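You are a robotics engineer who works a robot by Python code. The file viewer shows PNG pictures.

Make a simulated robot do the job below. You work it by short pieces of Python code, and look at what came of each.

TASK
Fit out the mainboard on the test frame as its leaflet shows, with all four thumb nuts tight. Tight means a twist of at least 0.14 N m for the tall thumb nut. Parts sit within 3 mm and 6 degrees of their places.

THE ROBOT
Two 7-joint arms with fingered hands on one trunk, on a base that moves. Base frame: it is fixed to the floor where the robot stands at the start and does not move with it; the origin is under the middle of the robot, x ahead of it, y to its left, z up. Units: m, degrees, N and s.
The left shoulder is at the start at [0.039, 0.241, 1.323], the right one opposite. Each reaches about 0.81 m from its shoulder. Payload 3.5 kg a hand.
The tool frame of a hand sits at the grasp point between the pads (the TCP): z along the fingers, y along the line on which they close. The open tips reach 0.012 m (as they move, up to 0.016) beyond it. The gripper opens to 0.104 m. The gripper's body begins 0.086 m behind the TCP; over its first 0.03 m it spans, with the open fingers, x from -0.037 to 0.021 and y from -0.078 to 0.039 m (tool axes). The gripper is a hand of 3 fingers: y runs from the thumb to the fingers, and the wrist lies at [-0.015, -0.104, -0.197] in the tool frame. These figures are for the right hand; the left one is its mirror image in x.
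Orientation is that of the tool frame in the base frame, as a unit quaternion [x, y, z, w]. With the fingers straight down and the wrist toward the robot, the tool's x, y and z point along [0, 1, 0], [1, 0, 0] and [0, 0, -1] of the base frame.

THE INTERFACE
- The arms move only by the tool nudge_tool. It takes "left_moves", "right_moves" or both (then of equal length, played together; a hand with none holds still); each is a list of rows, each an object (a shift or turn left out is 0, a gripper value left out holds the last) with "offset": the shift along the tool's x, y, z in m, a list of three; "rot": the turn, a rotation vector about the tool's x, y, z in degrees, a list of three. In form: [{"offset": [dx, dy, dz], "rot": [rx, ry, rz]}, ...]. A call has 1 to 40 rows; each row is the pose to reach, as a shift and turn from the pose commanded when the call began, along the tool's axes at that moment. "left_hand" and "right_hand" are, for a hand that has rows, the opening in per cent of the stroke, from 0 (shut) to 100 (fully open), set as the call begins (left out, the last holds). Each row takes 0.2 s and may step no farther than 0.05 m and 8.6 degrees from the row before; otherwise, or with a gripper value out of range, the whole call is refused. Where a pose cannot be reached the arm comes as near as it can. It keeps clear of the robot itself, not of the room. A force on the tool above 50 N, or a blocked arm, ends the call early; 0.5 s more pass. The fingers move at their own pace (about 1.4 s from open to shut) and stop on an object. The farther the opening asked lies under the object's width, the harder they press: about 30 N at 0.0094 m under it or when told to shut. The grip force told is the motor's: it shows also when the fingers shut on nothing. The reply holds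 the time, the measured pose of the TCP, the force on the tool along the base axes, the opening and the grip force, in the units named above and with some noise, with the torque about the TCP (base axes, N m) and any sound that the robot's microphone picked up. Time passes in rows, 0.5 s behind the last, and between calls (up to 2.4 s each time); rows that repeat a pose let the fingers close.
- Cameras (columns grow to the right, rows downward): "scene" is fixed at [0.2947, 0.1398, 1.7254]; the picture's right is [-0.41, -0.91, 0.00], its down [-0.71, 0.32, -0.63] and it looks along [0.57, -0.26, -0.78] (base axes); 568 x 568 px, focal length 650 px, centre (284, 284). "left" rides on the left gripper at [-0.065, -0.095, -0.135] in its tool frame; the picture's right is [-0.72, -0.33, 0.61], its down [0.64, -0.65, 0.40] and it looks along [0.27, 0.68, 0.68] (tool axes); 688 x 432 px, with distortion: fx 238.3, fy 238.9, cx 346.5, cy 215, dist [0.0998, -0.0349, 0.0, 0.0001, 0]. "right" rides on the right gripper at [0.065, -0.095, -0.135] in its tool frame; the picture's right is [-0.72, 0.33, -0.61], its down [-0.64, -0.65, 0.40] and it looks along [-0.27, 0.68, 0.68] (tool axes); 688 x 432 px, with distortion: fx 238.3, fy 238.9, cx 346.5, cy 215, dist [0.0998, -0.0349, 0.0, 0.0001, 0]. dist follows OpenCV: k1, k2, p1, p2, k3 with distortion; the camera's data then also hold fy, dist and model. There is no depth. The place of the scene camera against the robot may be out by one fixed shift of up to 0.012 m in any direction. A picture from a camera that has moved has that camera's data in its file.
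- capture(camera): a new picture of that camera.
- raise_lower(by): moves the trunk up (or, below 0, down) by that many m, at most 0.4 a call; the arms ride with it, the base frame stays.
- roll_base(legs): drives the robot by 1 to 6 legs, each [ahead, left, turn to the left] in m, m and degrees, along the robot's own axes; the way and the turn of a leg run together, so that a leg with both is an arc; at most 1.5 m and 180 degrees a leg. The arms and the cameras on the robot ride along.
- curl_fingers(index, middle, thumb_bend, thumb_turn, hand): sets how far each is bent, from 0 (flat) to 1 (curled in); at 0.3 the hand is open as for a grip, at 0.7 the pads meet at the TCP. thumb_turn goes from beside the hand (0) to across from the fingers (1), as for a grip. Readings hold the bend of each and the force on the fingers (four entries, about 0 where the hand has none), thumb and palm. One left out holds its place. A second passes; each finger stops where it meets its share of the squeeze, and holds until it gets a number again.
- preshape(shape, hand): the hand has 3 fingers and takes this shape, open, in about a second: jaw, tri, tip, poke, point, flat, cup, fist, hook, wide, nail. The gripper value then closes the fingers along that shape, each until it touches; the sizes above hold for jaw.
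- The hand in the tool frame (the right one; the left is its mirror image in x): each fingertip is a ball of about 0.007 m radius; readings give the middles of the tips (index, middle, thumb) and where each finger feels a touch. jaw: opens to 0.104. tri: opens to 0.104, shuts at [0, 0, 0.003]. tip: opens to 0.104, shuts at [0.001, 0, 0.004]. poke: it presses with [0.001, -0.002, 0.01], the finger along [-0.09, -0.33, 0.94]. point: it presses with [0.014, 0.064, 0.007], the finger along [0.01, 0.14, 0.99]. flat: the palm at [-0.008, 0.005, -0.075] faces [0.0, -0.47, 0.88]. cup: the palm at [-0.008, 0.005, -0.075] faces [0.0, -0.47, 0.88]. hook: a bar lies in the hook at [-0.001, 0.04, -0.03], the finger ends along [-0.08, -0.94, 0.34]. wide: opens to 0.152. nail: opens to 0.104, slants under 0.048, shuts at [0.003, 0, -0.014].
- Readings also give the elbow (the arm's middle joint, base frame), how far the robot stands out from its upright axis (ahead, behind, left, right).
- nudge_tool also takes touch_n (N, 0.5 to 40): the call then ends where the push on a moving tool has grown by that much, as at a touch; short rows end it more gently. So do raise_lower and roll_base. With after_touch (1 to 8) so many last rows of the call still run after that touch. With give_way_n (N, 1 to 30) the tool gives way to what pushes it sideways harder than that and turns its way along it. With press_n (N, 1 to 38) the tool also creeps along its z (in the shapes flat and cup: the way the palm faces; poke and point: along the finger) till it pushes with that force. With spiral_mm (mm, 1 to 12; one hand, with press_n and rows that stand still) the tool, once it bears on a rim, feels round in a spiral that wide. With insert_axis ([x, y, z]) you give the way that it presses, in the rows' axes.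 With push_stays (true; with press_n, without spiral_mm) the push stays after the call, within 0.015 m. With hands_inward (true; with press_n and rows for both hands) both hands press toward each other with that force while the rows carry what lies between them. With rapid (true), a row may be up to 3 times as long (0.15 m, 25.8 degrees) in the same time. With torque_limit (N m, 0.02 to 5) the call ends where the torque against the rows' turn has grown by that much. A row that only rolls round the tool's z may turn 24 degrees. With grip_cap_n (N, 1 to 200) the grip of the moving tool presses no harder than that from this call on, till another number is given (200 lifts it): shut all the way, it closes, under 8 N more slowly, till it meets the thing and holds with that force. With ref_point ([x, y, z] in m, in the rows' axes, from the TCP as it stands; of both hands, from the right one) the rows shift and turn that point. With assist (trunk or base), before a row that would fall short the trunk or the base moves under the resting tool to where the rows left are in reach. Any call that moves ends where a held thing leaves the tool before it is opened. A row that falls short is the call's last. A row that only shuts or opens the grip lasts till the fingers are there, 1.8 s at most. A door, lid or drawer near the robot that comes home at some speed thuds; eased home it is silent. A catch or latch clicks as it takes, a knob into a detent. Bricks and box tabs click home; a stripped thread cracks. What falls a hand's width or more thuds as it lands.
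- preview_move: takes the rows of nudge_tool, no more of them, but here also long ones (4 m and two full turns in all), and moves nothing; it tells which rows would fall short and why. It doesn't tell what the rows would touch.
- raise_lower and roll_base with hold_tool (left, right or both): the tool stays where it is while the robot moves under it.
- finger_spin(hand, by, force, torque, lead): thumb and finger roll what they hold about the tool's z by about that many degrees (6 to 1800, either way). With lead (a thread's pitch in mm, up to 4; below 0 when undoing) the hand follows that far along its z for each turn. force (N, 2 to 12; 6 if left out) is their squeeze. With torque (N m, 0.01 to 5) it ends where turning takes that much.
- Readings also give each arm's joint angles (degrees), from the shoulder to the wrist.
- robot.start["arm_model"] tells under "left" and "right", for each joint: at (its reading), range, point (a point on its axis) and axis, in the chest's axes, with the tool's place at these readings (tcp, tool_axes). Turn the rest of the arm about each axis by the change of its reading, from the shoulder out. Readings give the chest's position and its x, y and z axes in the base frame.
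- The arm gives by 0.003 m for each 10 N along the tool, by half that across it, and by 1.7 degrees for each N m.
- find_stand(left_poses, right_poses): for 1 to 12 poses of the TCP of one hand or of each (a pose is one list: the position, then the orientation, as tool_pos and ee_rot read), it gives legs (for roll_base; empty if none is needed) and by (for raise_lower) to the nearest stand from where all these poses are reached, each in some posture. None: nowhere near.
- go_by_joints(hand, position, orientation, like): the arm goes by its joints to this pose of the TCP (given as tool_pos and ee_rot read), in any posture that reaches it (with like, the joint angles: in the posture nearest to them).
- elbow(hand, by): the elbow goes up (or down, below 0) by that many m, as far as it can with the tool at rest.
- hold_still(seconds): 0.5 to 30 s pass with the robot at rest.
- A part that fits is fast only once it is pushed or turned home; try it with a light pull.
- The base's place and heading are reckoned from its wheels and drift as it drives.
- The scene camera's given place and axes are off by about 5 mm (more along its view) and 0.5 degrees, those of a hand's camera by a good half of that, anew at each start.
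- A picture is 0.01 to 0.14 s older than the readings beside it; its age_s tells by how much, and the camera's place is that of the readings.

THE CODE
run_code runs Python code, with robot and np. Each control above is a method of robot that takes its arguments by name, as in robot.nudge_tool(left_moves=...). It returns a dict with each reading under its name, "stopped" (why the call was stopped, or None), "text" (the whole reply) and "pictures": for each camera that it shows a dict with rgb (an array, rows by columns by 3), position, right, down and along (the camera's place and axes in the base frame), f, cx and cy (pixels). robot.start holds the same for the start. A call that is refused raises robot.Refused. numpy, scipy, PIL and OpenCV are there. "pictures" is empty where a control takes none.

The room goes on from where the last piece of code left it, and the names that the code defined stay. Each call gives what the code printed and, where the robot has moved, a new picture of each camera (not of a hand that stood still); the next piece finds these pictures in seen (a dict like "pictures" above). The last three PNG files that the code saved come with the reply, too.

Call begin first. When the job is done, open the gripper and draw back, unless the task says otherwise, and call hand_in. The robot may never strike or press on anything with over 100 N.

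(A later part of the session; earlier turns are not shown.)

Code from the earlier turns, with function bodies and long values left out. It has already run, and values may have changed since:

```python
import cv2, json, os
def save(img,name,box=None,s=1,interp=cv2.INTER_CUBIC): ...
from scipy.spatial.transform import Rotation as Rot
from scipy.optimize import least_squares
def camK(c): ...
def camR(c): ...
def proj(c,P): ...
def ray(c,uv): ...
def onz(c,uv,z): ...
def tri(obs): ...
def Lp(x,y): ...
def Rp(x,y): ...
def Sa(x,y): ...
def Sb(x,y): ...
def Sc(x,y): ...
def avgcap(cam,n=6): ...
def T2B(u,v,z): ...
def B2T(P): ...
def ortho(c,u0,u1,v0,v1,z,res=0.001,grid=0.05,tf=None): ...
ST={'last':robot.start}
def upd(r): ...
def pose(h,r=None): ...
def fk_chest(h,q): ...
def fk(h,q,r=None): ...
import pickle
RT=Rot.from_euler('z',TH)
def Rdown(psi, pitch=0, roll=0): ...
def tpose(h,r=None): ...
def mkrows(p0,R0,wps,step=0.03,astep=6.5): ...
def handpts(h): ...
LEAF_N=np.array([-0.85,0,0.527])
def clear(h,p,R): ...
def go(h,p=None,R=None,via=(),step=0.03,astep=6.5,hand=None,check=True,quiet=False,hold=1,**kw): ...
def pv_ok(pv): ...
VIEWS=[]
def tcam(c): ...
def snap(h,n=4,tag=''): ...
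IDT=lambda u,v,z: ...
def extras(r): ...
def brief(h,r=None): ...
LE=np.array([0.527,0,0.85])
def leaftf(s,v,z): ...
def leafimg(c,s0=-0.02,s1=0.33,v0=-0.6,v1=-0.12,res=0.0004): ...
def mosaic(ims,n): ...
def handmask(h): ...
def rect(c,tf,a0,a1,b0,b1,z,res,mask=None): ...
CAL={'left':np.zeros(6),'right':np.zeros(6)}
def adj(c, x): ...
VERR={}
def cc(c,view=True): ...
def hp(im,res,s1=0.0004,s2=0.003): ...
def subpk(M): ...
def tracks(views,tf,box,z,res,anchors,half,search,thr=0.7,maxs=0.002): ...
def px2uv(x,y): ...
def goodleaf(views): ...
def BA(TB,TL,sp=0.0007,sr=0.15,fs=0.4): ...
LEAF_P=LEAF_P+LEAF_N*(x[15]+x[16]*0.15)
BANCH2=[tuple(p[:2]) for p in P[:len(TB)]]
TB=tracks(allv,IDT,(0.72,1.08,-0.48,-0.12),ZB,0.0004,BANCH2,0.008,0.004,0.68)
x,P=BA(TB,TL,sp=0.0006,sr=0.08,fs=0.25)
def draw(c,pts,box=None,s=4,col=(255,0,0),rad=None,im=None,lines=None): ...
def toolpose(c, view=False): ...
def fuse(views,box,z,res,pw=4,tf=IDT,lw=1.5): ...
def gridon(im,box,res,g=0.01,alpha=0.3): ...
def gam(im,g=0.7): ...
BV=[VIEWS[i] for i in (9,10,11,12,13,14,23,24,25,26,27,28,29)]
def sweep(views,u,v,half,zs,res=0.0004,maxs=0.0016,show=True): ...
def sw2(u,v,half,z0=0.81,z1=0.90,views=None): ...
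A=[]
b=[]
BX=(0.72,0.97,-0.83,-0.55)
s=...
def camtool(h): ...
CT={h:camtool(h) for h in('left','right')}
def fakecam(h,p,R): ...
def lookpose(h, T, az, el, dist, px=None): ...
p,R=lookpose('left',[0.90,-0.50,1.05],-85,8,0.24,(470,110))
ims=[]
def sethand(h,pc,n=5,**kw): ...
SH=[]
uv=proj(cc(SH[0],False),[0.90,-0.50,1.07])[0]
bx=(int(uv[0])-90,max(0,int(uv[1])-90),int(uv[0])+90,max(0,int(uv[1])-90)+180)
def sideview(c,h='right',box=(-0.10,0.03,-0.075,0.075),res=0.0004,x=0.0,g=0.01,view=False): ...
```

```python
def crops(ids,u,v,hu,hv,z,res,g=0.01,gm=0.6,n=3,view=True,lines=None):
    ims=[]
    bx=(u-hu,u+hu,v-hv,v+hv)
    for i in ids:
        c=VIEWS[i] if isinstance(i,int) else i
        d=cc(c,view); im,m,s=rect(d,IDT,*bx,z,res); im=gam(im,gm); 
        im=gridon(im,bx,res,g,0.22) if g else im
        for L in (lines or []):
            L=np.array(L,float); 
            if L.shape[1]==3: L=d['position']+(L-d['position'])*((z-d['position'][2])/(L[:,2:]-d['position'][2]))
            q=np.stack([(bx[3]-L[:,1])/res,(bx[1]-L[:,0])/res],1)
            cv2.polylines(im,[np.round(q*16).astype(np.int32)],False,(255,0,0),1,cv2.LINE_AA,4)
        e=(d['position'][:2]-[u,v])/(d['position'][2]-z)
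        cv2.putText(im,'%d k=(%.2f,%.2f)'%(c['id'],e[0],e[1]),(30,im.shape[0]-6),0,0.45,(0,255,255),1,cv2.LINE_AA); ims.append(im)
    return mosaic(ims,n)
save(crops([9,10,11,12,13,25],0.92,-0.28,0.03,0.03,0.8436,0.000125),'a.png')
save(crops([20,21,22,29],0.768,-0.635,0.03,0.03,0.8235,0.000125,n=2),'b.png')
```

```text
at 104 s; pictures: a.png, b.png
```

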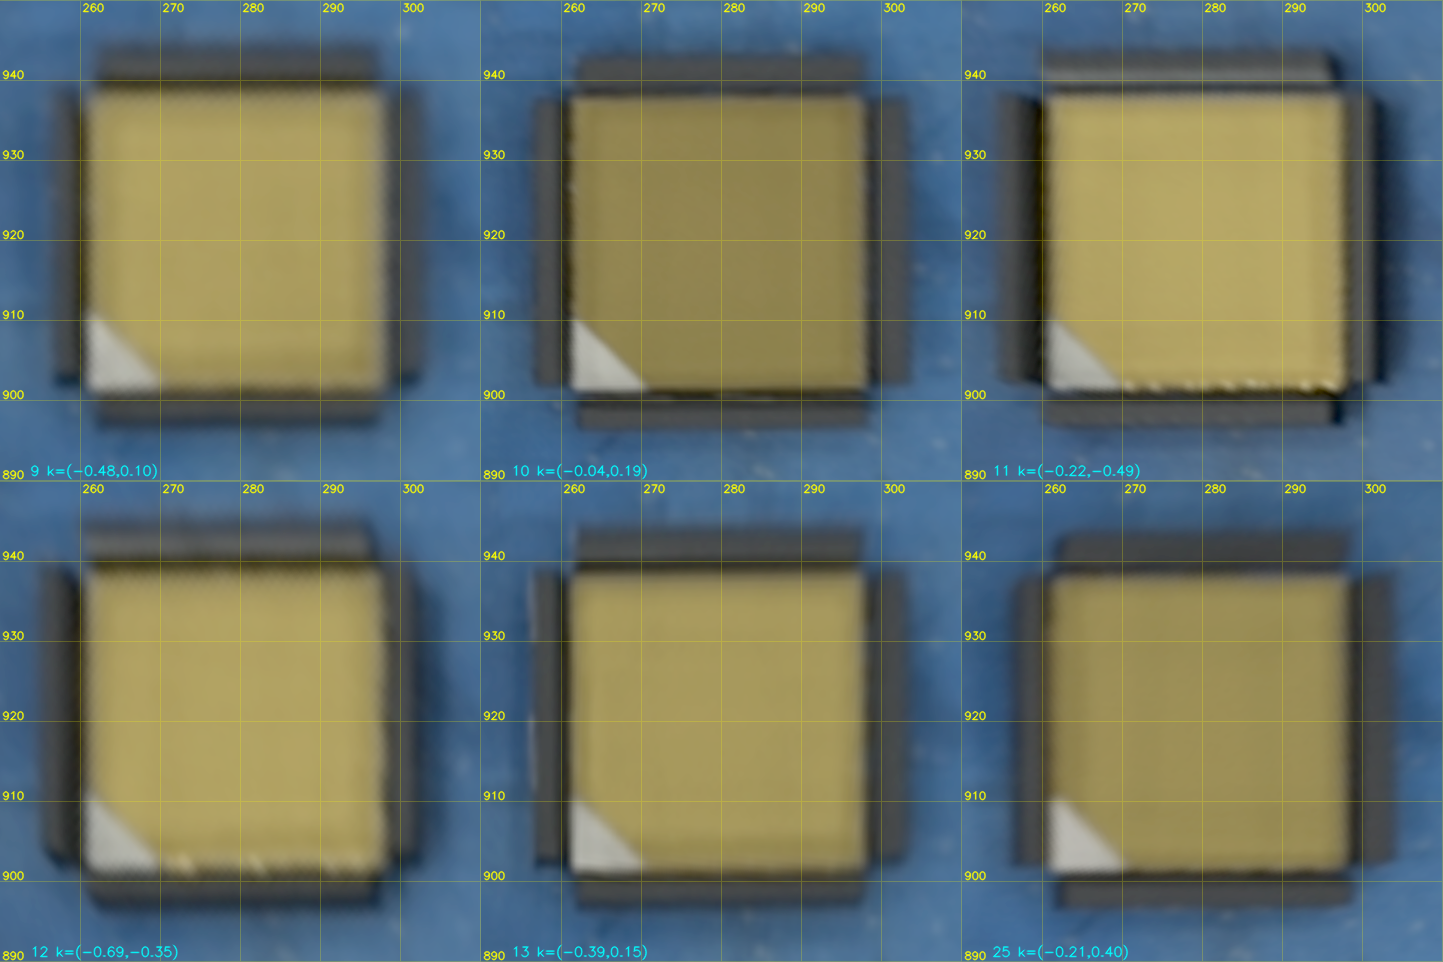

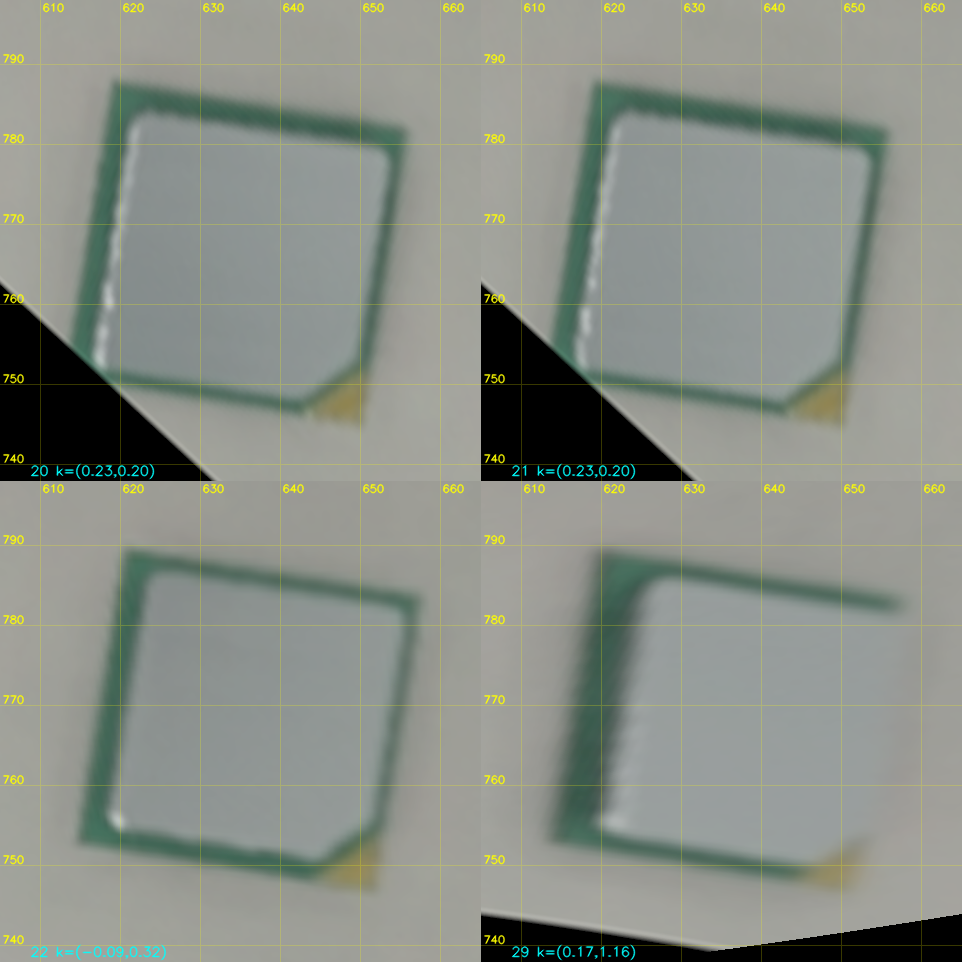

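```python
BP=x[12:15].copy(); LP=x[15:18].copy(); LEAF_P0=LEAF_P.copy()
def zb(u,v): return BP[0]+BP[1]*(u-0.9)+BP[2]*(v+0.3)
def boardtf(u,v,z): return np.stack([u,v,zb(u,v)+z],-1)
def leaftf2(s,v,z): return LEAF_P0+s[...,None]*LE+v[...,None]*np.array([0,1,0.])+(LP[0]+LP[1]*s+LP[2]*(v+0.35))[...,None]*LEAF_N
MAPS={}
bb=(0.73,1.02,-0.43,-0.13); 
MAPS['board']=dict(tf=boardtf,box=bb,res=0.0004,half=0.008,thr=0.66,anch=list(BANCH2))
MAPS['board']['rgb']=fuse(BV,bb,0,0.0004,pw=3,tf=boardtf)
lb=(-0.03,0.32,-0.60,-0.12)
MAPS['leaf']=dict(tf=leaftf2,box=lb,res=0.0005,half=0.012,thr=0.8,anch=[((p-LEAF_P0)@LE,p[1]) for p in P[len(TB):]])
MAPS['leaf']['rgb']=fuse([VIEWS[i] for i in VERR if i not in(22,)],lb,0,0.0005,pw=3,tf=leaftf2)
for M in MAPS.values(): M['g']=hp(M['rgb'],M['res'])
def matchmap(d,M,search,maxs=0.0022):
    a0,a1,b0,b1=M['box']; res=M['res']; hh=int(M['half']/res); ss=int(search/res)
    pad=(ss+2)*res
    im,m,s=rect(d,M['tf'],a0-pad,a1+pad,b0-pad,b1+pad,0,res); g=hp(im,res); o=ss+2; out=[]
    for a,b in M['anch']:
        y=int(round((a1-a)/res)); x=int(round((b1-b)/res))
        if min(x,y)<hh or y+hh+1>M['g'].shape[0] or x+hh+1>M['g'].shape[1]: continue
        if not m[y+o-hh:y+o+hh+1,x+o-hh:x+o+hh+1].all() or not s[y+o,x+o]<maxs: continue
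        pk=subpk(cv2.matchTemplate(g[y+o-hh-ss:y+o+hh+ss+1,x+o-hh-ss:x+o+hh+ss+1],M['g'][y-hh:y+hh+1,x-hh:x+hh+1],cv2.TM_CCOEFF_NORMED))
        if pk is None or pk[0]<M['thr']: continue
        P0=M['tf'](np.array(a1-y*res),np.array(b1-x*res),0); P1=M['tf'](np.array(a1-(y+pk[2]-ss)*res),np.array(b1-(x+pk[1]-ss)*res),0)
        out.append((P0,proj(d,P1)[0]))
    return out
def locate(c,search=0.005,sp=0.002,sr=0.2,verbose=True):
    d0=cc(c,False); e=np.zeros(6)
    for srch in (search,0.002):
        d=adj(d0,e); ob=[matchmap(d,M,srch) for M in MAPS.values()]; n=[len(o) for o in ob]; ob=sum(ob,[])
        if len(ob)<3:
            if verbose: print('locate: too few',n)
            return None
        PP=np.array([o[0] for o in ob]); UV=np.array([o[1] for o in ob])
        def f(e,fs):
            r=(proj(adj(d0,e),PP)-UV)/fs; k=np.linalg.norm(r,axis=1,keepdims=True)+1e-9
            return np.r_[(r*np.sqrt(np.log1p(k**2))/k).ravel(),e/np.array([sp]*3+[np.radians(sr)]*3)*0.25/fs]
        for fs in (3,0.8,0.25): e=least_squares(f,e,args=(fs,),x_scale=1e-3).x
    err=np.linalg.norm(proj(adj(d0,e),PP)-UV,axis=1); VERR[c['id']]=e
    p0,R0=camtotool(d0); p1,R1=camtotool(adj(d0,e))
    if verbose: print('locate',c['id'],c['hand'][0],n,'inl',int((err<0.6).sum()),'med %.2f'%np.median(err),'dTCP mm',np.round((p1-p0)*1e3,2),'drot',np.round(np.degrees((R1*R0.inv()).as_rotvec()),2))
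    return p1,R1,p0,R0
def camtotool(d):
    t,M=CT[d['hand']]; R=Rot.from_matrix(camR(d).T@M); return d['position']-R.apply(t),R
# map <- odometry offset
OFF=[Rot.identity(),np.zeros(3)]
def B2M(P): return OFF[0].apply(RT.inv().apply(np.array(P,float)))+OFF[1]
def tpose(h,r=None):
    if r is not None and 'OFF' in r: o=r['OFF']
    else: o=OFF
    p,R=pose(h,r); return o[0].apply(RT.inv().apply(p))+o[1], o[0]*RT.inv()*R
for c in VIEWS: c['r']['OFF']=[Rot.identity(),np.zeros(3)]
def tcam(c):
    d=dict(c); d['position']=B2M(c['position'])
    for k in('right','down','along'): d[k]=(OFF[0]*RT.inv()).apply(np.array(c[k],float))
    return d
def snap(h,n=4,tag='',wait=True):
    r=upd(robot.hold_still(seconds=0.5)) if wait else ST['last']
    c,_=avgcap(h,n); c.pop('f32'); c=tcam(c)
    c['hand']=h; c['tag']=tag; c['r']={k:v for k,v in r.items() if k not in('pictures','text')}; c['r']['OFF']=[OFF[0],OFF[1].copy()]
    c['id']=len(VIEWS); VIEWS.append(c)
    pickle.dump(c,open('views/v%03d.pkl'%c['id'],'wb'))
    return c
def reloc(h,search=0.012,yaw=True):
    c=snap(h,3,'reloc'); L=locate(c,search,sp=0.01,sr=0.6)
    if L is None: return None
    p1,R1,p0,R0=L; dz=(R1*R0.inv()).as_rotvec()[2] if yaw else 0; D=Rot.from_rotvec([0,0,dz])
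    t=p1-D.apply(p0)
    OFF[0]=D*OFF[0]; OFF[1]=D.apply(OFF[1])+t
    return c
def base():
    b=ST['last']['robot x, y, heading']; p=B2M([b[0],b[1],0]); return np.array([p[0],p[1],b[2]-20.2+np.degrees(OFF[0].as_rotvec()[2])])
for i in (9,12,15,16,22,23,29):
    e0=VERR.get(i); locate(VIEWS[i]); 
go('left',[0.90,-0.12,1.02],Rdown(-10),quiet=True)
r=upd(robot.roll_base(legs=[[0.01,0.08,0]])); print(base(),r['stopped'],r['stands out'])
r=upd(robot.preshape(shape='jaw',hand='right'))
go('right',[0.90,-0.42,0.96],Rdown(0))
c=reloc('right'); print(base(),OFF[1])
```

```text
locate 9 r [25, 56] inl 79 med 0.08 dTCP mm [-0.46 -0.16  0.23] drot [ 0.01 -0.03 -0.06]
locate 12 r [28, 54] inl 82 med 0.08 dTCP mm [-0.49  0.66  1.08] drot [-0.09  0.01 -0.04]
locate 15 r [1, 51] inl 52 med 0.06 dTCP mm [-0.75 -0.76 -0.37] drot [ 0.05 -0.   -0.04]
locate 16 r [0, 29] inl 28 med 0.06 dTCP mm [-0.01  0.79 -0.09] drot [-0.02  0.03  0.01]
locate: too few [0, 2]
locate 23 l [23, 52] inl 69 med 0.13 dTCP mm [-1.04 -0.23 -1.05] drot [-0.01  0.05 -0.04]
locate 29 l [12, 32] inl 40 med 0.13 dTCP mm [-0.28 -0.29  0.89] drot [-0.03  0.06  0.09]
[ 0.4093 -0.1949  0.2   ] None [0.582, 0.24, 0.474, 0.48]
r p=[ 0.9002 -0.4202  0.9594] psi=-0.1 zax=[-0.001  0.004 -1.   ] F=[0.4 0.  0. ] T=[-0.04  0.    0.  ] open=0.0970 gf=0.0 elb=[ 0.58 -0.6   1.1 ] q=[28, 35, -35, 108, 20, -77, 40] stop=None
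locate 37 r [21, 62] inl 81 med 0.08 dTCP mm [ 0.13 -0.31  0.89] drot [-0.   -0.08  0.04]
[ 0.4094 -0.1952  0.2404] [-0.0002 -0.0009  0.0009]
at 111 s; pictures: scene, right, left
```

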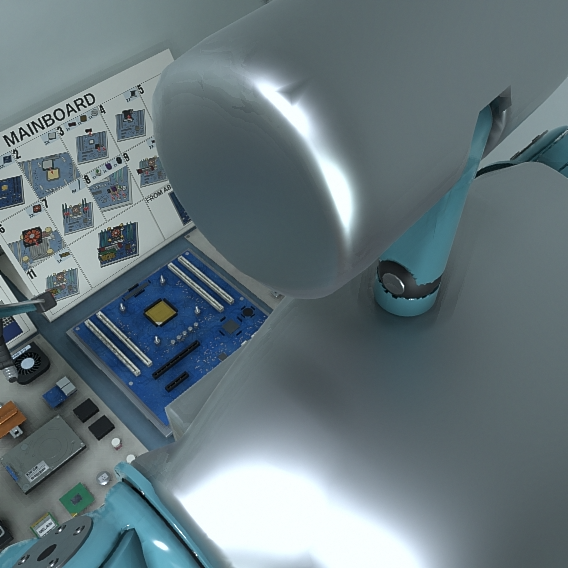

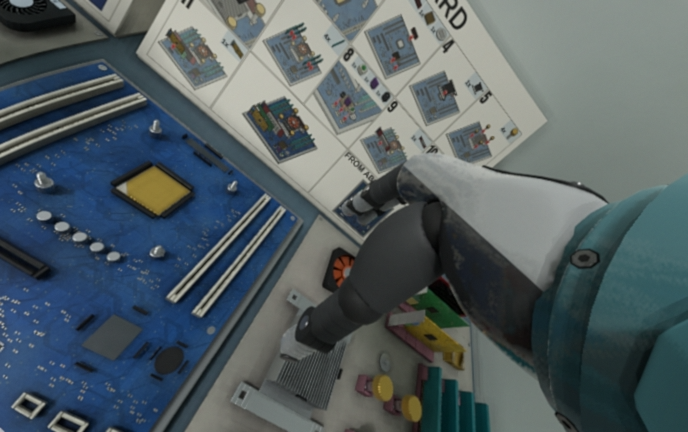

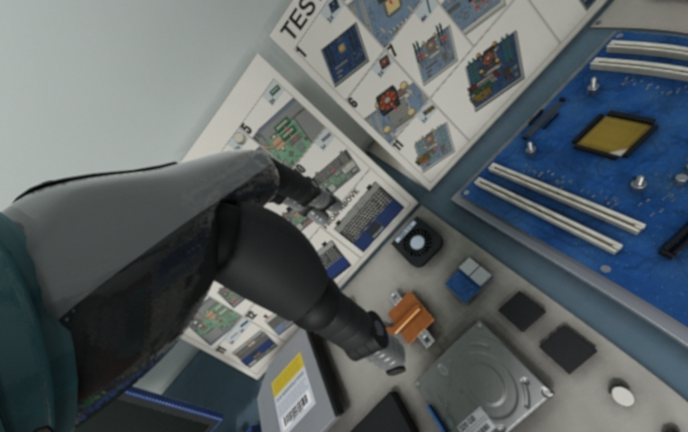

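```python
def brief(h,r=None):
    r=r or ST['last']; e=extras(r) if r is not ST['last'] else {}
    p,R=tpose(h,r); M=R.as_matrix(); psi=np.degrees(np.arctan2(M[1,1],M[0,1]))
    return '%s p=%s psi=%.1f z=%s F=%s T=%s op=%.1f gf=%.1f elb=%s q=%s%s%s'%(h[0],np.round(p*1e3,1),psi,np.round(M[:2,2],3),np.round(RT.inv().apply(r[h+'_ft_force']),1),np.round(RT.inv().apply(r[h+'_torque']),2),r[h+'_opening']*1e3,r[h+'_grasp_force'],np.round(B2M(r[h+'_elbow']),2),[int(x) for x in r[h+'_joint angles']],(' STOP '+str(r['stopped'])) if r.get('stopped') else '',(' '+str(e)) if e else '')
def rel(h,d=(0,0,0),rot=(0,0,0),n=1,hold=1,hand=None,quiet=False,**kw):
    # shift d (m) and turn rot (deg), both in map axes
    p,R=tpose(h); o=R.inv().apply(np.array(d,float)); w=R.inv().apply(np.array(rot,float))
    rows=[{'offset':[float(a) for a in o*i/n],'rot':[float(a) for a in w*i/n]} for i in range(1,n+1)]; rows+=[rows[-1]]*hold
    a={h+'_moves':rows}
    if hand is not None: a[h+'_hand']=hand
    r=upd(robot.nudge_tool(**a,**kw))
    if not quiet or r['stopped']: print(brief(h,r))
    return r
for d in [(0.001,0,0),(0.001,0,0),(0.001,0,0),(-0.001,0,0),(-0.001,0,0),(-0.001,0,0),(0,0.001,0),(0,0.001,0),(0,-0.001,0),(0,-0.001,0),(0,0,-0.001),(0,0,-0.001),(0,0,-0.001),(0,0,0.001),(0,0,0.001),(0,0,0.001)]:
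    p0,R0=tpose('right'); r=rel('right',d,quiet=True); p1,R1=tpose('right')
    c=snap('right',2,'t',wait=False); L=locate(c,0.003,verbose=False)
    print(np.array(d)*1e3,np.round((p1-p0)*1e3,1),np.round(p1*1e3,1),'vis',np.round(L[0]*1e3,2),'cam',np.round(L[2]*1e3,2))
```

```text
[1. 0. 0.] [ 1.7 -0.5  1. ] [ 902.2 -421.3  961.7] vis [ 903.62 -421.52  960.66] cam [ 902.35 -421.34  961.57]
[1. 0. 0.] [0. 0. 0.] [ 902.2 -421.3  961.7] vis [ 903.6  -421.46  960.65] cam [ 902.28 -421.32  961.5 ]
[1. 0. 0.] [ 1.4  0.  -0.5] [ 903.6 -421.3  961.2] vis [ 904.69 -420.49  961.7 ] cam [ 904.23 -421.28  962.85]
[-1.  0.  0.] [-1.6  0.3  1.9] [ 901.9 -421.   963.1] vis [ 903.9  -421.22  961.57] cam [ 902.72 -420.71  961.16]
[-1.  0.  0.] [-1.3  0.2 -0.7] [ 900.6 -420.8  962.4] vis [ 903.15 -420.5   961.7 ] cam [ 902.29 -421.79  963.  ]
[-1.  0.  0.] [-0.3  0.2  0.5] [ 900.3 -420.6  962.9] vis [ 901.77 -420.67  961.79] cam [ 900.64 -422.42  963.49]
[0. 1. 0.] [-1.   1.  -0.3] [ 899.3 -419.6  962.6] vis [ 901.13 -419.81  961.78] cam [ 901.22 -419.39  962.4 ]
[0. 1. 0.] [1.1 0.8 0. ] [ 900.4 -418.8  962.6] vis [ 901.19 -418.35  961.8 ] cam [ 901.04 -418.36  963.76]
[ 0. -1.  0.] [-0.6 -0.7  0.3] [ 899.8 -419.6  962.9] vis [ 901.08 -419.73  961.56] cam [ 901.8  -419.44  962.63]
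[ 0. -1.  0.] [0.5 0.  0.9] [ 900.3 -419.5  963.8] vis [ 901.09 -420.98  961.57] cam [ 900.94 -422.35  962.69]
[ 0.  0. -1.] [-0.8 -1.3 -2. ] [ 899.5 -420.8  961.8] vis [ 901.1  -421.11  960.64] cam [ 901.08 -420.92  962.82]
[ 0.  0. -1.] [-0.  -0.3 -1.7] [ 899.5 -421.2  960.1] vis [ 901.11 -421.13  959.6 ] cam [ 900.55 -420.75  960.65]
[ 0.  0. -1.] [ 0.4  0.7 -0.1] [ 899.9 -420.4  960. ] vis [ 901.12 -421.11  958.7 ] cam [ 901.15 -420.9   959.77]
[0. 0. 1.] [-0.7 -0.2  0.4] [ 899.2 -420.6  960.4] vis [ 900.91 -420.88  959.35] cam [ 900.27 -421.66  959.5 ]
[0. 0. 1.] [0.5 0.9 1.4] [ 899.7 -419.7  961.8] vis [ 901.61 -420.28  960.44] cam [ 901.5  -420.19  961.24]
[0. 0. 1.] [0.4 1.3 0.1] [ 900.1 -418.4  961.9] vis [ 901.55 -420.13  961.36] cam [ 901.17 -419.08  961.92]
at 143 s; pictures: scene
```

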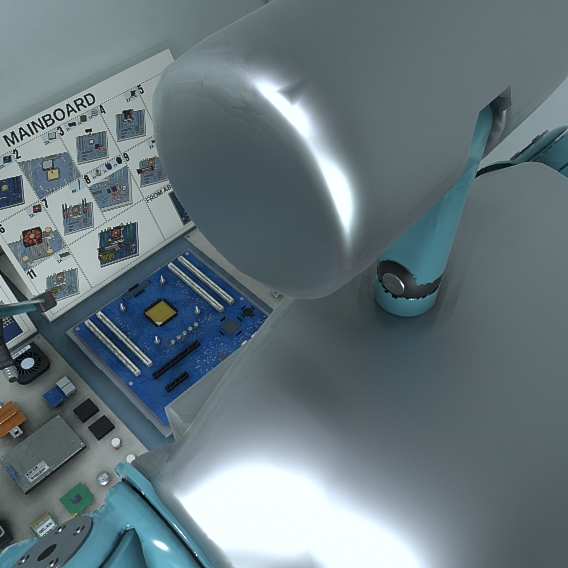

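```python
EST={}
def reset(h): p,R=tpose(h); EST[h]=[p,R,0.0009**2]
def fuse_read(h,p,R,dist):
    var=EST[h][2]+0.00015**2+(0.004*dist)**2; pm,Rm=tpose(h)
    if np.linalg.norm(pm-p)>0.0045 or (Rm*R.inv()).magnitude()>np.radians(1.2):
        print('  (off aim by',np.round((pm-p)*1e3,1),'mm %.1f deg)'%np.degrees((Rm*R.inv()).magnitude())); reset(h); return
    K=var/(var+0.001**2)
    EST[h]=[p+K*(pm-p),Rot.from_rotvec(max(K,0.3)*(Rm*R.inv()).as_rotvec())*R,var*(1-K)]
def go(h,p=None,R=None,via=(),step=0.03,astep=6.5,hand=None,check=True,quiet=False,hold=1,**kw):
    p0,R0,_=EST[h]
    p=p0 if p is None else np.array(p,float); R=R0 if R is None else R
    rows=mkrows(p0,R0,list(via)+[(p,R)],step,astep)
    if check and (np.linalg.norm(p-p0)>0.015 or (R*R0.inv()).magnitude()>0.05):
        pv=robot.preview_move(**{h+'_moves':rows[:40]}); ST['pv']=pv
        if not pv_ok(pv):
            print('PREVIEW:',pv['text']); raise RuntimeError('preview')
    rows=rows+[rows[-1]]*hold
    if len(rows)>40: raise RuntimeError('too many rows %d'%len(rows))
    a={h+'_moves':rows}
    if hand is not None: a[h+'_hand']=hand
    r=upd(robot.nudge_tool(**a,**kw))
    if r['stopped'] or 'press_n' in kw or 'give_way_n' in kw: reset(h)
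    else: fuse_read(h,p,R,np.linalg.norm(p-p0)+0.15*(R*R0.inv()).magnitude())
    if not quiet or r['stopped']: print(brief(h,r))
    return r
def rel(h,d=(0,0,0),**kw): return go(h,EST[h][0]+np.array(d,float),**kw)
def look(h,n=3,tag='',search=0.004,wait=False,verbose=True):
    c=snap(h,n,tag,wait=wait); L=locate(c,search,verbose=verbose)
    if L is not None:
        if verbose: print('  vis p',np.round(L[0]*1e3,2),'est err',np.round((EST[h][0]-L[0])*1e3,2),'psi %.2f'%psiof(L[1]),np.round(L[1].as_matrix()[:2,2],4))
        EST[h]=[L[0],L[1],0.00025**2]
    else:
        f=fakecam(h,EST[h][0],EST[h][1]); d0=cc(c,False)
        VERR[c['id']]=np.r_[camR(d0)@(f['position']-d0['position']),Rot.from_matrix(camR(d0)@camR(f).T).as_rotvec()]
    return c
def psiof(R): M=R.as_matrix(); return np.degrees(np.arctan2(M[1,1],M[0,1]))
def tips(h,r=None,p=None,R=None):
    r=r or ST['last']; p=EST[h][0] if p is None else p; R=EST[h][1] if R is None else R
    return R.apply(np.array(r[h+'_fingertips']))+p
def feel(h,r=None):
    r=r or ST['last']; print('  tips',np.round(np.array(r[h+'_fingertips'])*1e3,1).tolist(),'ff',r[h+'_finger forces'],{k:v for k,v in r.items() if 'touch' in k and k.startswith(h)} if r is not ST['last'] else '')
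reset('left');reset('right'); OFF[1][2]=0
c=look('right')
go('right',[0.90,-0.52,0.96],Rdown(-9.3),hand=37); c=look('right')
go('right',[0.78,-0.62,0.94],Rdown(-9.3)); c=look('right')
go('right',[0.7672,-0.6352,0.89],Rdown(-9.3)); c1=look('right'); feel('right')
save(draw(cc(c1),tips('right'),(150,150,450,432),4,rad=0.007),'a.png')
```

```text
locate 54 r [22, 62] inl 82 med 0.08 dTCP mm [ 0.44 -1.03  0.42] drot [-0.03 -0.01 -0.02]
  vis p [ 901.68 -420.26  961.47] est err [-1.56  1.86  0.42] psi -0.04 [0.0018 0.0048]
r p=[ 898.2 -522.5  961.5] psi=-9.0 z=[ 0.001 -0.006] F=[ 0.   0.6 -0.5] T=[ 0.    0.03 -0.02] op=37.9 gf=0.0 elb=[ 0.55 -0.65  1.13] q=[23, 46, -27, 107, 25, -72, 42]
locate 55 r [4, 51] inl 51 med 0.08 dTCP mm [ 1.32  0.21 -0.27] drot [ 0.04 -0.    0.05]
  vis p [ 899.91 -522.55  961.69] est err [-0.36  1.92 -1.31] psi -9.13 [ 0.0027 -0.0039]
r p=[ 780.7 -616.7  941.8] psi=-9.5 z=[-0.002 -0.001] F=[ 0.1  0.5 -0.2] T=[-0.    0.02  0.01] op=39.5 gf=0.0 elb=[ 0.44 -0.73  1.23] q=[-22, 73, -2, 119, 30, -48, 56]
locate 56 r [2, 14] inl 15 med 0.11 dTCP mm [-1.54  0.78 -0.13] drot [ 0.06 -0.01  0.03]
  vis p [ 781.34 -617.9   942.34] est err [-1.13 -1.03 -1.76] psi -9.53 [0.0002 0.0036]
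r p=[ 763.7 -635.1  888.4] psi=-9.1 z=[-0.003  0.001] F=[-0.2  0.2  0.5] T=[ 0.01 -0.01 -0.01] op=39.8 gf=0.0 elb=[ 0.42 -0.72  1.21] q=[-24, 68, -6, 112, 25, -40, 52]
locate 57 r [0, 4] inl 4 med 0.12 dTCP mm [-0.74  1.26  0.25] drot [0.09 0.   0.05]
  vis p [ 764.92 -635.55  888.86] est err [1.85 0.37 0.94] psi -9.10 [-0.0007  0.0027]
  tips [[5.9, 26.1, 3.8], [-10.8, 26.0, 3.8], [-1.0, -27.1, 3.3]] ff [0.0, 0.0, 0.1, 0.0, 0.0, 0.1]
at 151 s; pictures: scene, right, a.png
```

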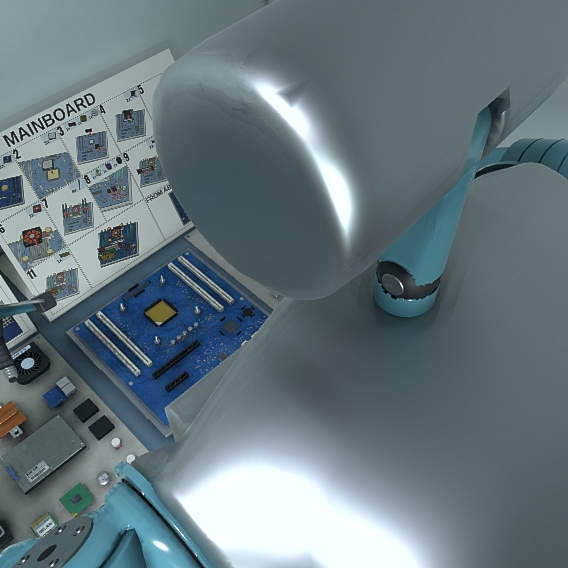

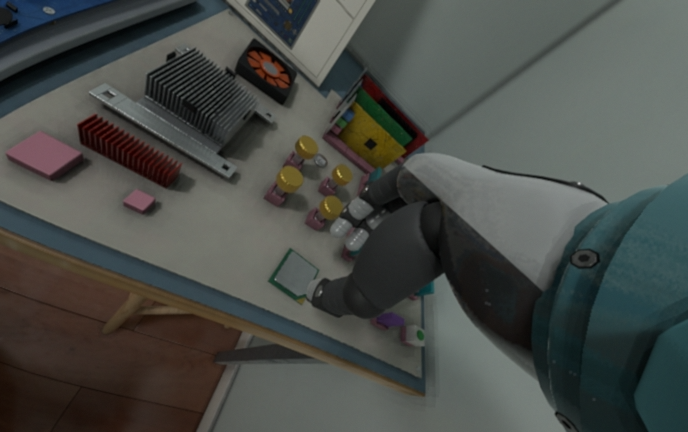

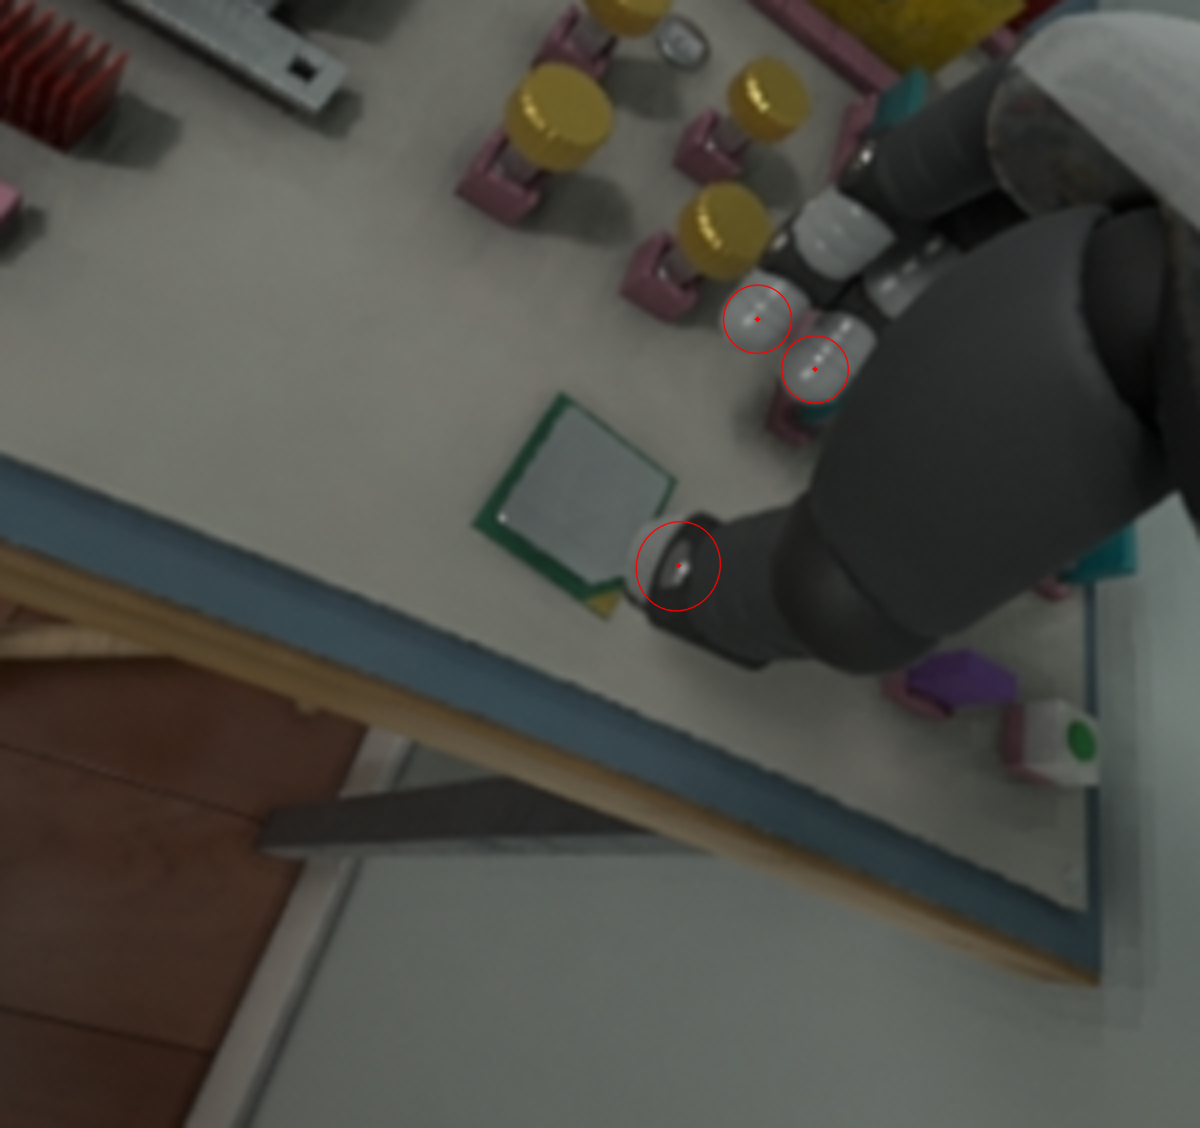

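```python
def sq(u,v,a,b,ang,z=None):
    c,s=np.cos(np.radians(ang)),np.sin(np.radians(ang))
    P=[(u+x*c-y*s,v+x*s+y*c) for x,y in[(a/2,b/2),(a/2,-b/2),(-a/2,-b/2),(-a/2,b/2),(a/2,b/2)]]
    return np.array(P) if z is None else np.c_[P,np.full(5,z)]
def circ(u,v,r,z=None):
    a=np.linspace(0,2*np.pi,49); P=np.c_[u+r*np.cos(a),v+r*np.sin(a)]
    return P if z is None else np.c_[P,np.full(49,z)]
go('right',[0.7660,-0.6352,0.853],Rdown(-9.3),step=0.012); c2=look('right')
save(crops([56,c1,c2],0.768,-0.635,0.03,0.03,0.8235,0.000125,lines=[sq(0.7672,-0.6352,0.0375,0.0375,-9.3)]),'a.png')
save(draw(cc(c2),tips('right'),(220,170,420,360),5,rad=0.007),'b.png')
```

```text
r p=[ 764.  -635.3  852.8] psi=-9.0 z=[-0.004 -0.014] F=[-0.1  0.  -0.7] T=[ 0.02 -0.02  0.01] op=39.8 gf=0.1 elb=[ 0.42 -0.7   1.17] q=[-18, 61, -12, 106, 21, -38, 49]
locate: too few [0, 2]
at 152 s; pictures: scene, right, a.png, b.png
```

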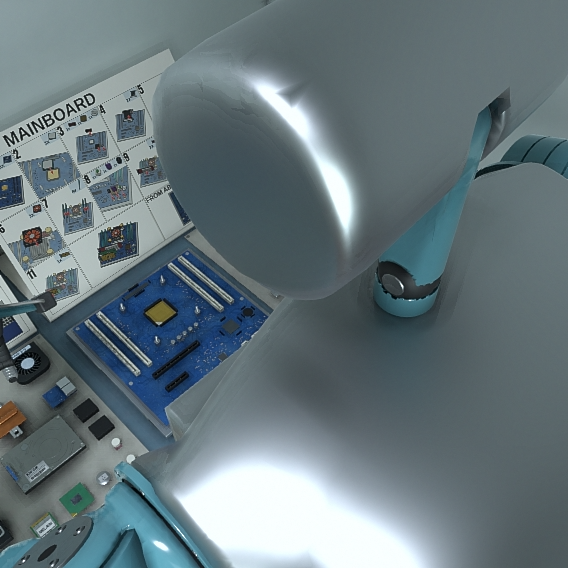

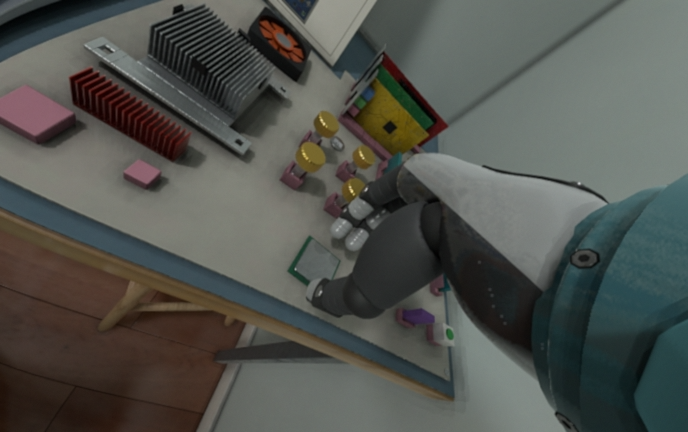

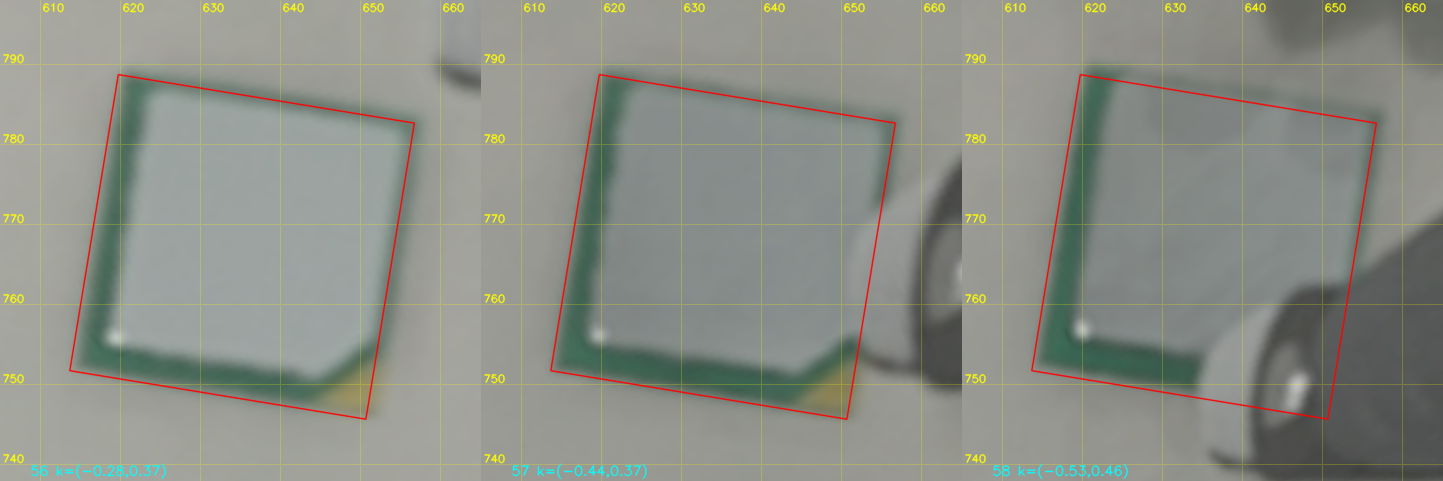

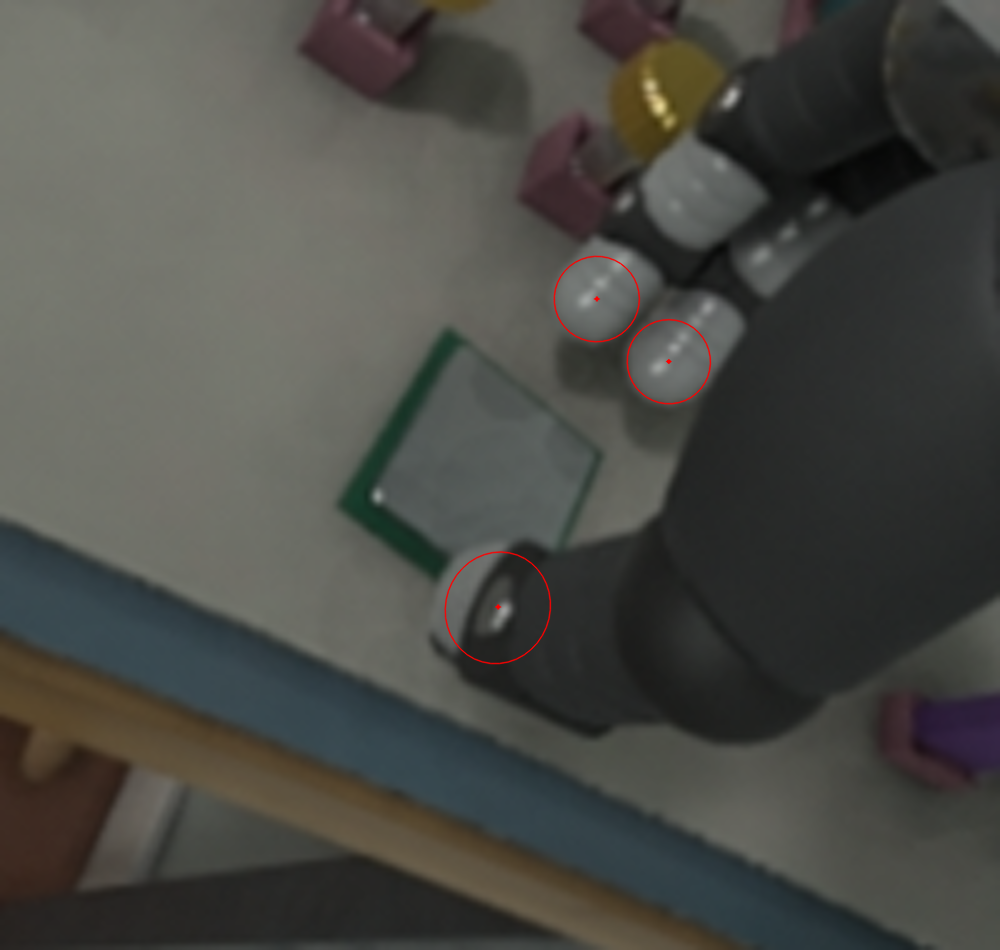

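```python
go('right',[0.7672,-0.6365,0.842],Rdown(-9.3),step=0.006); c=look('right')
r=go('right',[0.7672,-0.6365,0.829],step=0.001,touch_n=2.5,hold=0); feel('right',r); print(r['text'])
c3=look('right')
save(np.hstack([draw(cc(k),[],(270,180,400,330),5) for k in (c,c3)]),'b.png')
save(crops([c,c3],0.768,-0.635,0.035,0.035,0.8235,0.000125,lines=[sq(0.768,-0.636,0.0375,0.0375,-9.3)],n=2),'a.png')
```

```text
r p=[ 767.3 -635.4  840.5] psi=-9.0 z=[-0.004 -0.014] F=[-0.3  0.3 -0.5] T=[ 0.02  0.02 -0.04] op=39.8 gf=0.2 elb=[ 0.42 -0.7   1.17] q=[-16, 60, -13, 103, 21, -37, 48]
locate: too few [0, 1]
r p=[ 766.4 -637.8  834.7] psi=-9.1 z=[-0.003 -0.011] F=[-0.1  1.   0.1] T=[-0.02 -0.02 -0.01] op=39.8 gf=0.0 elb=[ 0.42 -0.69  1.16] q=[-16, 59, -14, 102, 20, -36, 47] STOP stopped in row 9 (right hand): the force on the tool changed by as much as was asked; the commanded pose now lies on the row's line, as far along as the tool got {'right_touch': [[0.0101, 0.0265, 0.0117], None, None], 'stopped in row 9 (right hand)': "the force on the tool changed by as much as was asked; the commanded pose now lies on the row's line, as far along as the tool got"}
  tips [[5.9, 26.1, 3.8], [-10.8, 26.0, 3.8], [-1.0, -27.1, 3.3]] ff [0.6, 0.0, 0.0, 0.1, 0.0, 0.0] {'right_touch': [[0.0101, 0.0265, 0.0117], None, None]}
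time: 155.6
left_tool_pos: [0.8707, 0.2795, 1.0186]
left_ee_rot: [0.642, 0.767, 0.002, 0.001]
left_ft_force: [0.7, 0.4, -0.7]
left_torque: [0.02, 0.0, -0.02]
left_opening: 0.1035
left_grasp_force: 0.1
left_shape: jaw
left_bend: [0.3, 0.3, 0.3, 0.97]
left_finger forces: [0.1, 0.0, 0.0, 0.0, 0.0, 0.0]
left_fingertips: [[-0.0061, 0.0578, 0.0028], [0.0105, 0.0594, 0.0035], [-0.0004, -0.0588, 0.0017]]
left_joint angles: [45.7, 35.8, -49.3, 109.4, 31.3, -80.3, 42.5]
left_elbow: [0.5264, 0.4042, 1.1492]
right_tool_pos: [0.9391, -0.3336, 0.8347]
right_ee_rot: [0.636, 0.772, -0.004, 0.004]
right_ft_force: [-0.4, 0.9, 0.1]
right_torque: [-0.01, -0.02, -0.01]
right_opening: 0.0398
right_grasp_force: 0.0
right_shape: jaw
right_bend: [0.55, 0.55, 0.54, 1.0]
right_finger forces: [0.6, 0.0, 0.0, 0.1, 0.0, 0.0]
right_fingertips: [[0.0059, 0.0261, 0.0038], [-0.0108, 0.026, 0.0038], [-0.001, -0.0271, 0.0033]]
right_touch: [[0.0101, 0.0265, 0.0117], -, -]
right_joint angles: [-16.3, 59.2, -14.1, 102.2, 20.9, -36.6, 47.7]
right_elbow: [0.6346, -0.5063, 1.1614]
right joints allow a turn about the tool's z of: [210.0, -20.0]
trunk travel left (down, up): [-0.418, 0.336]
robot x, y, heading: [0.4514, -0.0412, 20.4]
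stands out: [0.582, 0.24, 0.474, 0.569]
chest position: [0.47, -0.0372, 1.3237]
chest axes: [[0.9374, 0.3443, -0.0527], [-0.3448, 0.9387, -0.0001], [0.0494, 0.0182, 0.9986]]
stopped in row 9 (right hand): the force on the tool changed by as much as was asked; the commanded pose now lies on the row's line, as far along as the tool got
locate: too few [0, 1]
at 156 s; pictures: scene, right, b.png, a.png
```

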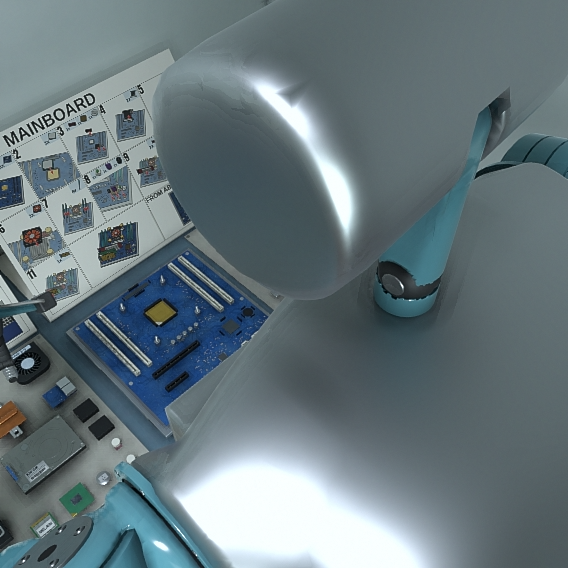

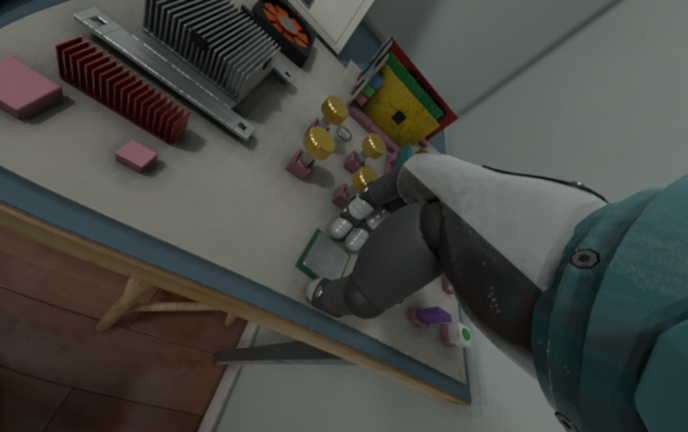

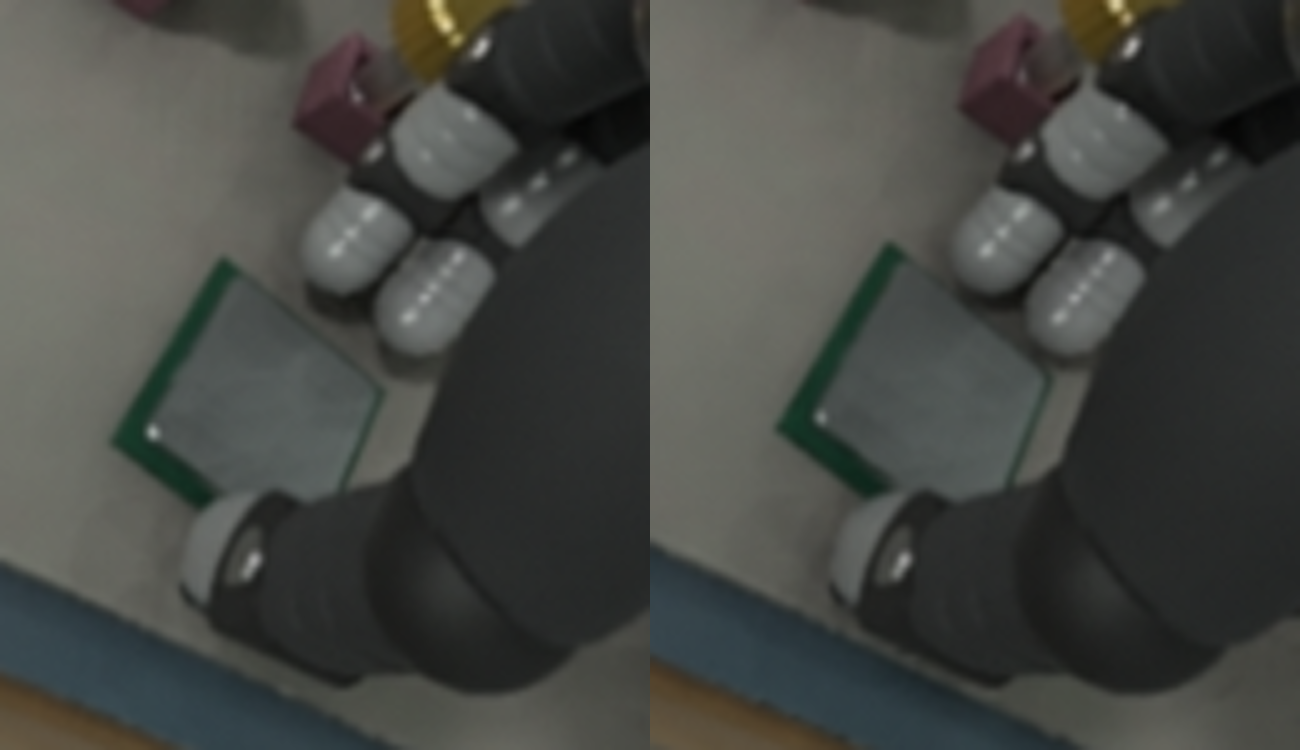

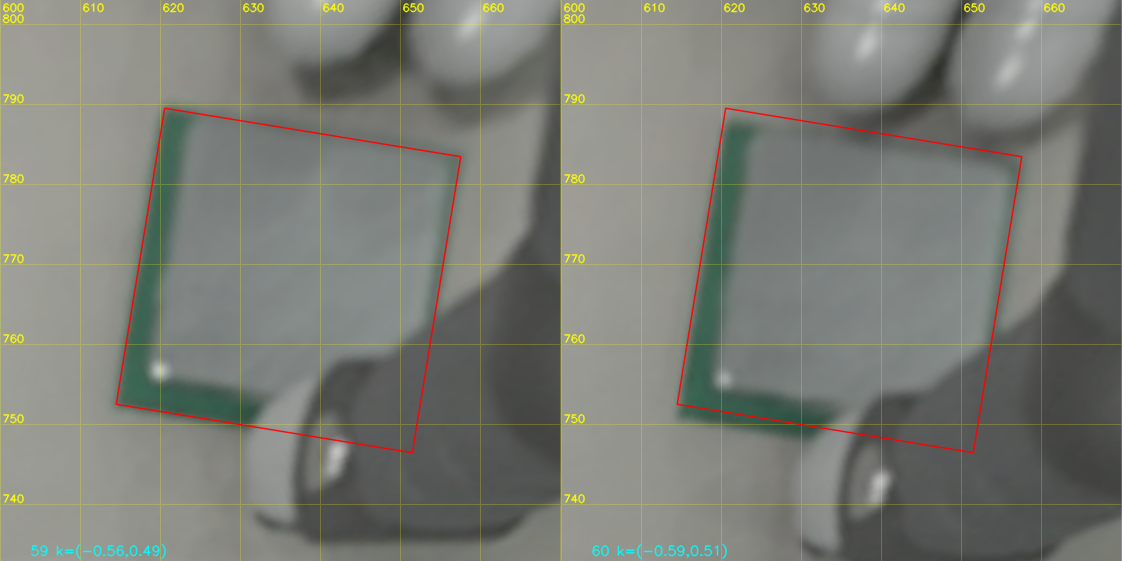

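```python
def still(h,n=5,hand=None,quiet=False,**kw):
    a={h+'_moves':[{'offset':[0,0,0]}]*n}
    if hand is not None: a[h+'_hand']=hand
    r=upd(robot.nudge_tool(**a,**kw))
    if 'press_n' in kw or r['stopped']: reset(h)
    if not quiet: print(brief(h,r)); feel(h)
    return r
def feel(h,r=None):
    r=r or ST['last']; print('  tips',np.round(np.array(r[h+'_fingertips'])*1e3,1).tolist(),'ff',r[h+'_finger forces'])
r=still('right',5,press_n=2.5)
r=still('right',8,hand=0,grip_cap_n=6,press_n=2)
c4=look('right')
save(np.hstack([draw(cc(k),[],(270,180,400,330),5) for k in (c3,c4)]),'b.png')
```

```text
r p=[ 766.7 -637.7  835.1] psi=-9.6 z=[-0.001 -0.005] F=[-0.6 -0.5  2.2] T=[ 0.02 -0.04 -0.02] op=38.8 gf=0.1 elb=[ 0.42 -0.69  1.16] q=[-16, 59, -14, 102, 21, -36, 47] {'left_mean force': [0.01, -0.03, -0.03], 'right_mean force': [-0.22, -0.37, 3.14], 'right_touch': [[0.0094, 0.0268, 0.0117], None, None]}
  tips [[5.9, 26.1, 3.8], [-10.8, 26.0, 3.8], [-1.0, -27.1, 3.3]] ff [2.3, 0.0, 0.0, 0.0, 0.0, 0.0]
r p=[ 766.3 -637.1  837.8] psi=-9.7 z=[-0.003 -0.006] F=[0.4 0.2 2.1] T=[ 0.01 -0.04 -0.02] op=20.6 gf=6.2 elb=[ 0.42 -0.69  1.16] q=[-16, 59, -13, 102, 21, -37, 48] {'left_mean force': [-0.08, 0.07, 0.14], 'right_mean force': [0.33, -0.03, 3.36], 'right_touch': [[0.0072, 0.0141, 0.0106], [-0.0124, 0.0143, 0.0095], [-0.0051, -0.0185, 0.0119]]}
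  tips [[5.3, 14.1, 2.8], [-11.2, 17.0, 3.7], [0.3, -16.4, 2.4]] ff [3.6, 1.5, 0.1, 0.0, 3.4, 0.1]
locate: too few [0, 1]
at 159 s; pictures: scene, right, b.png
```

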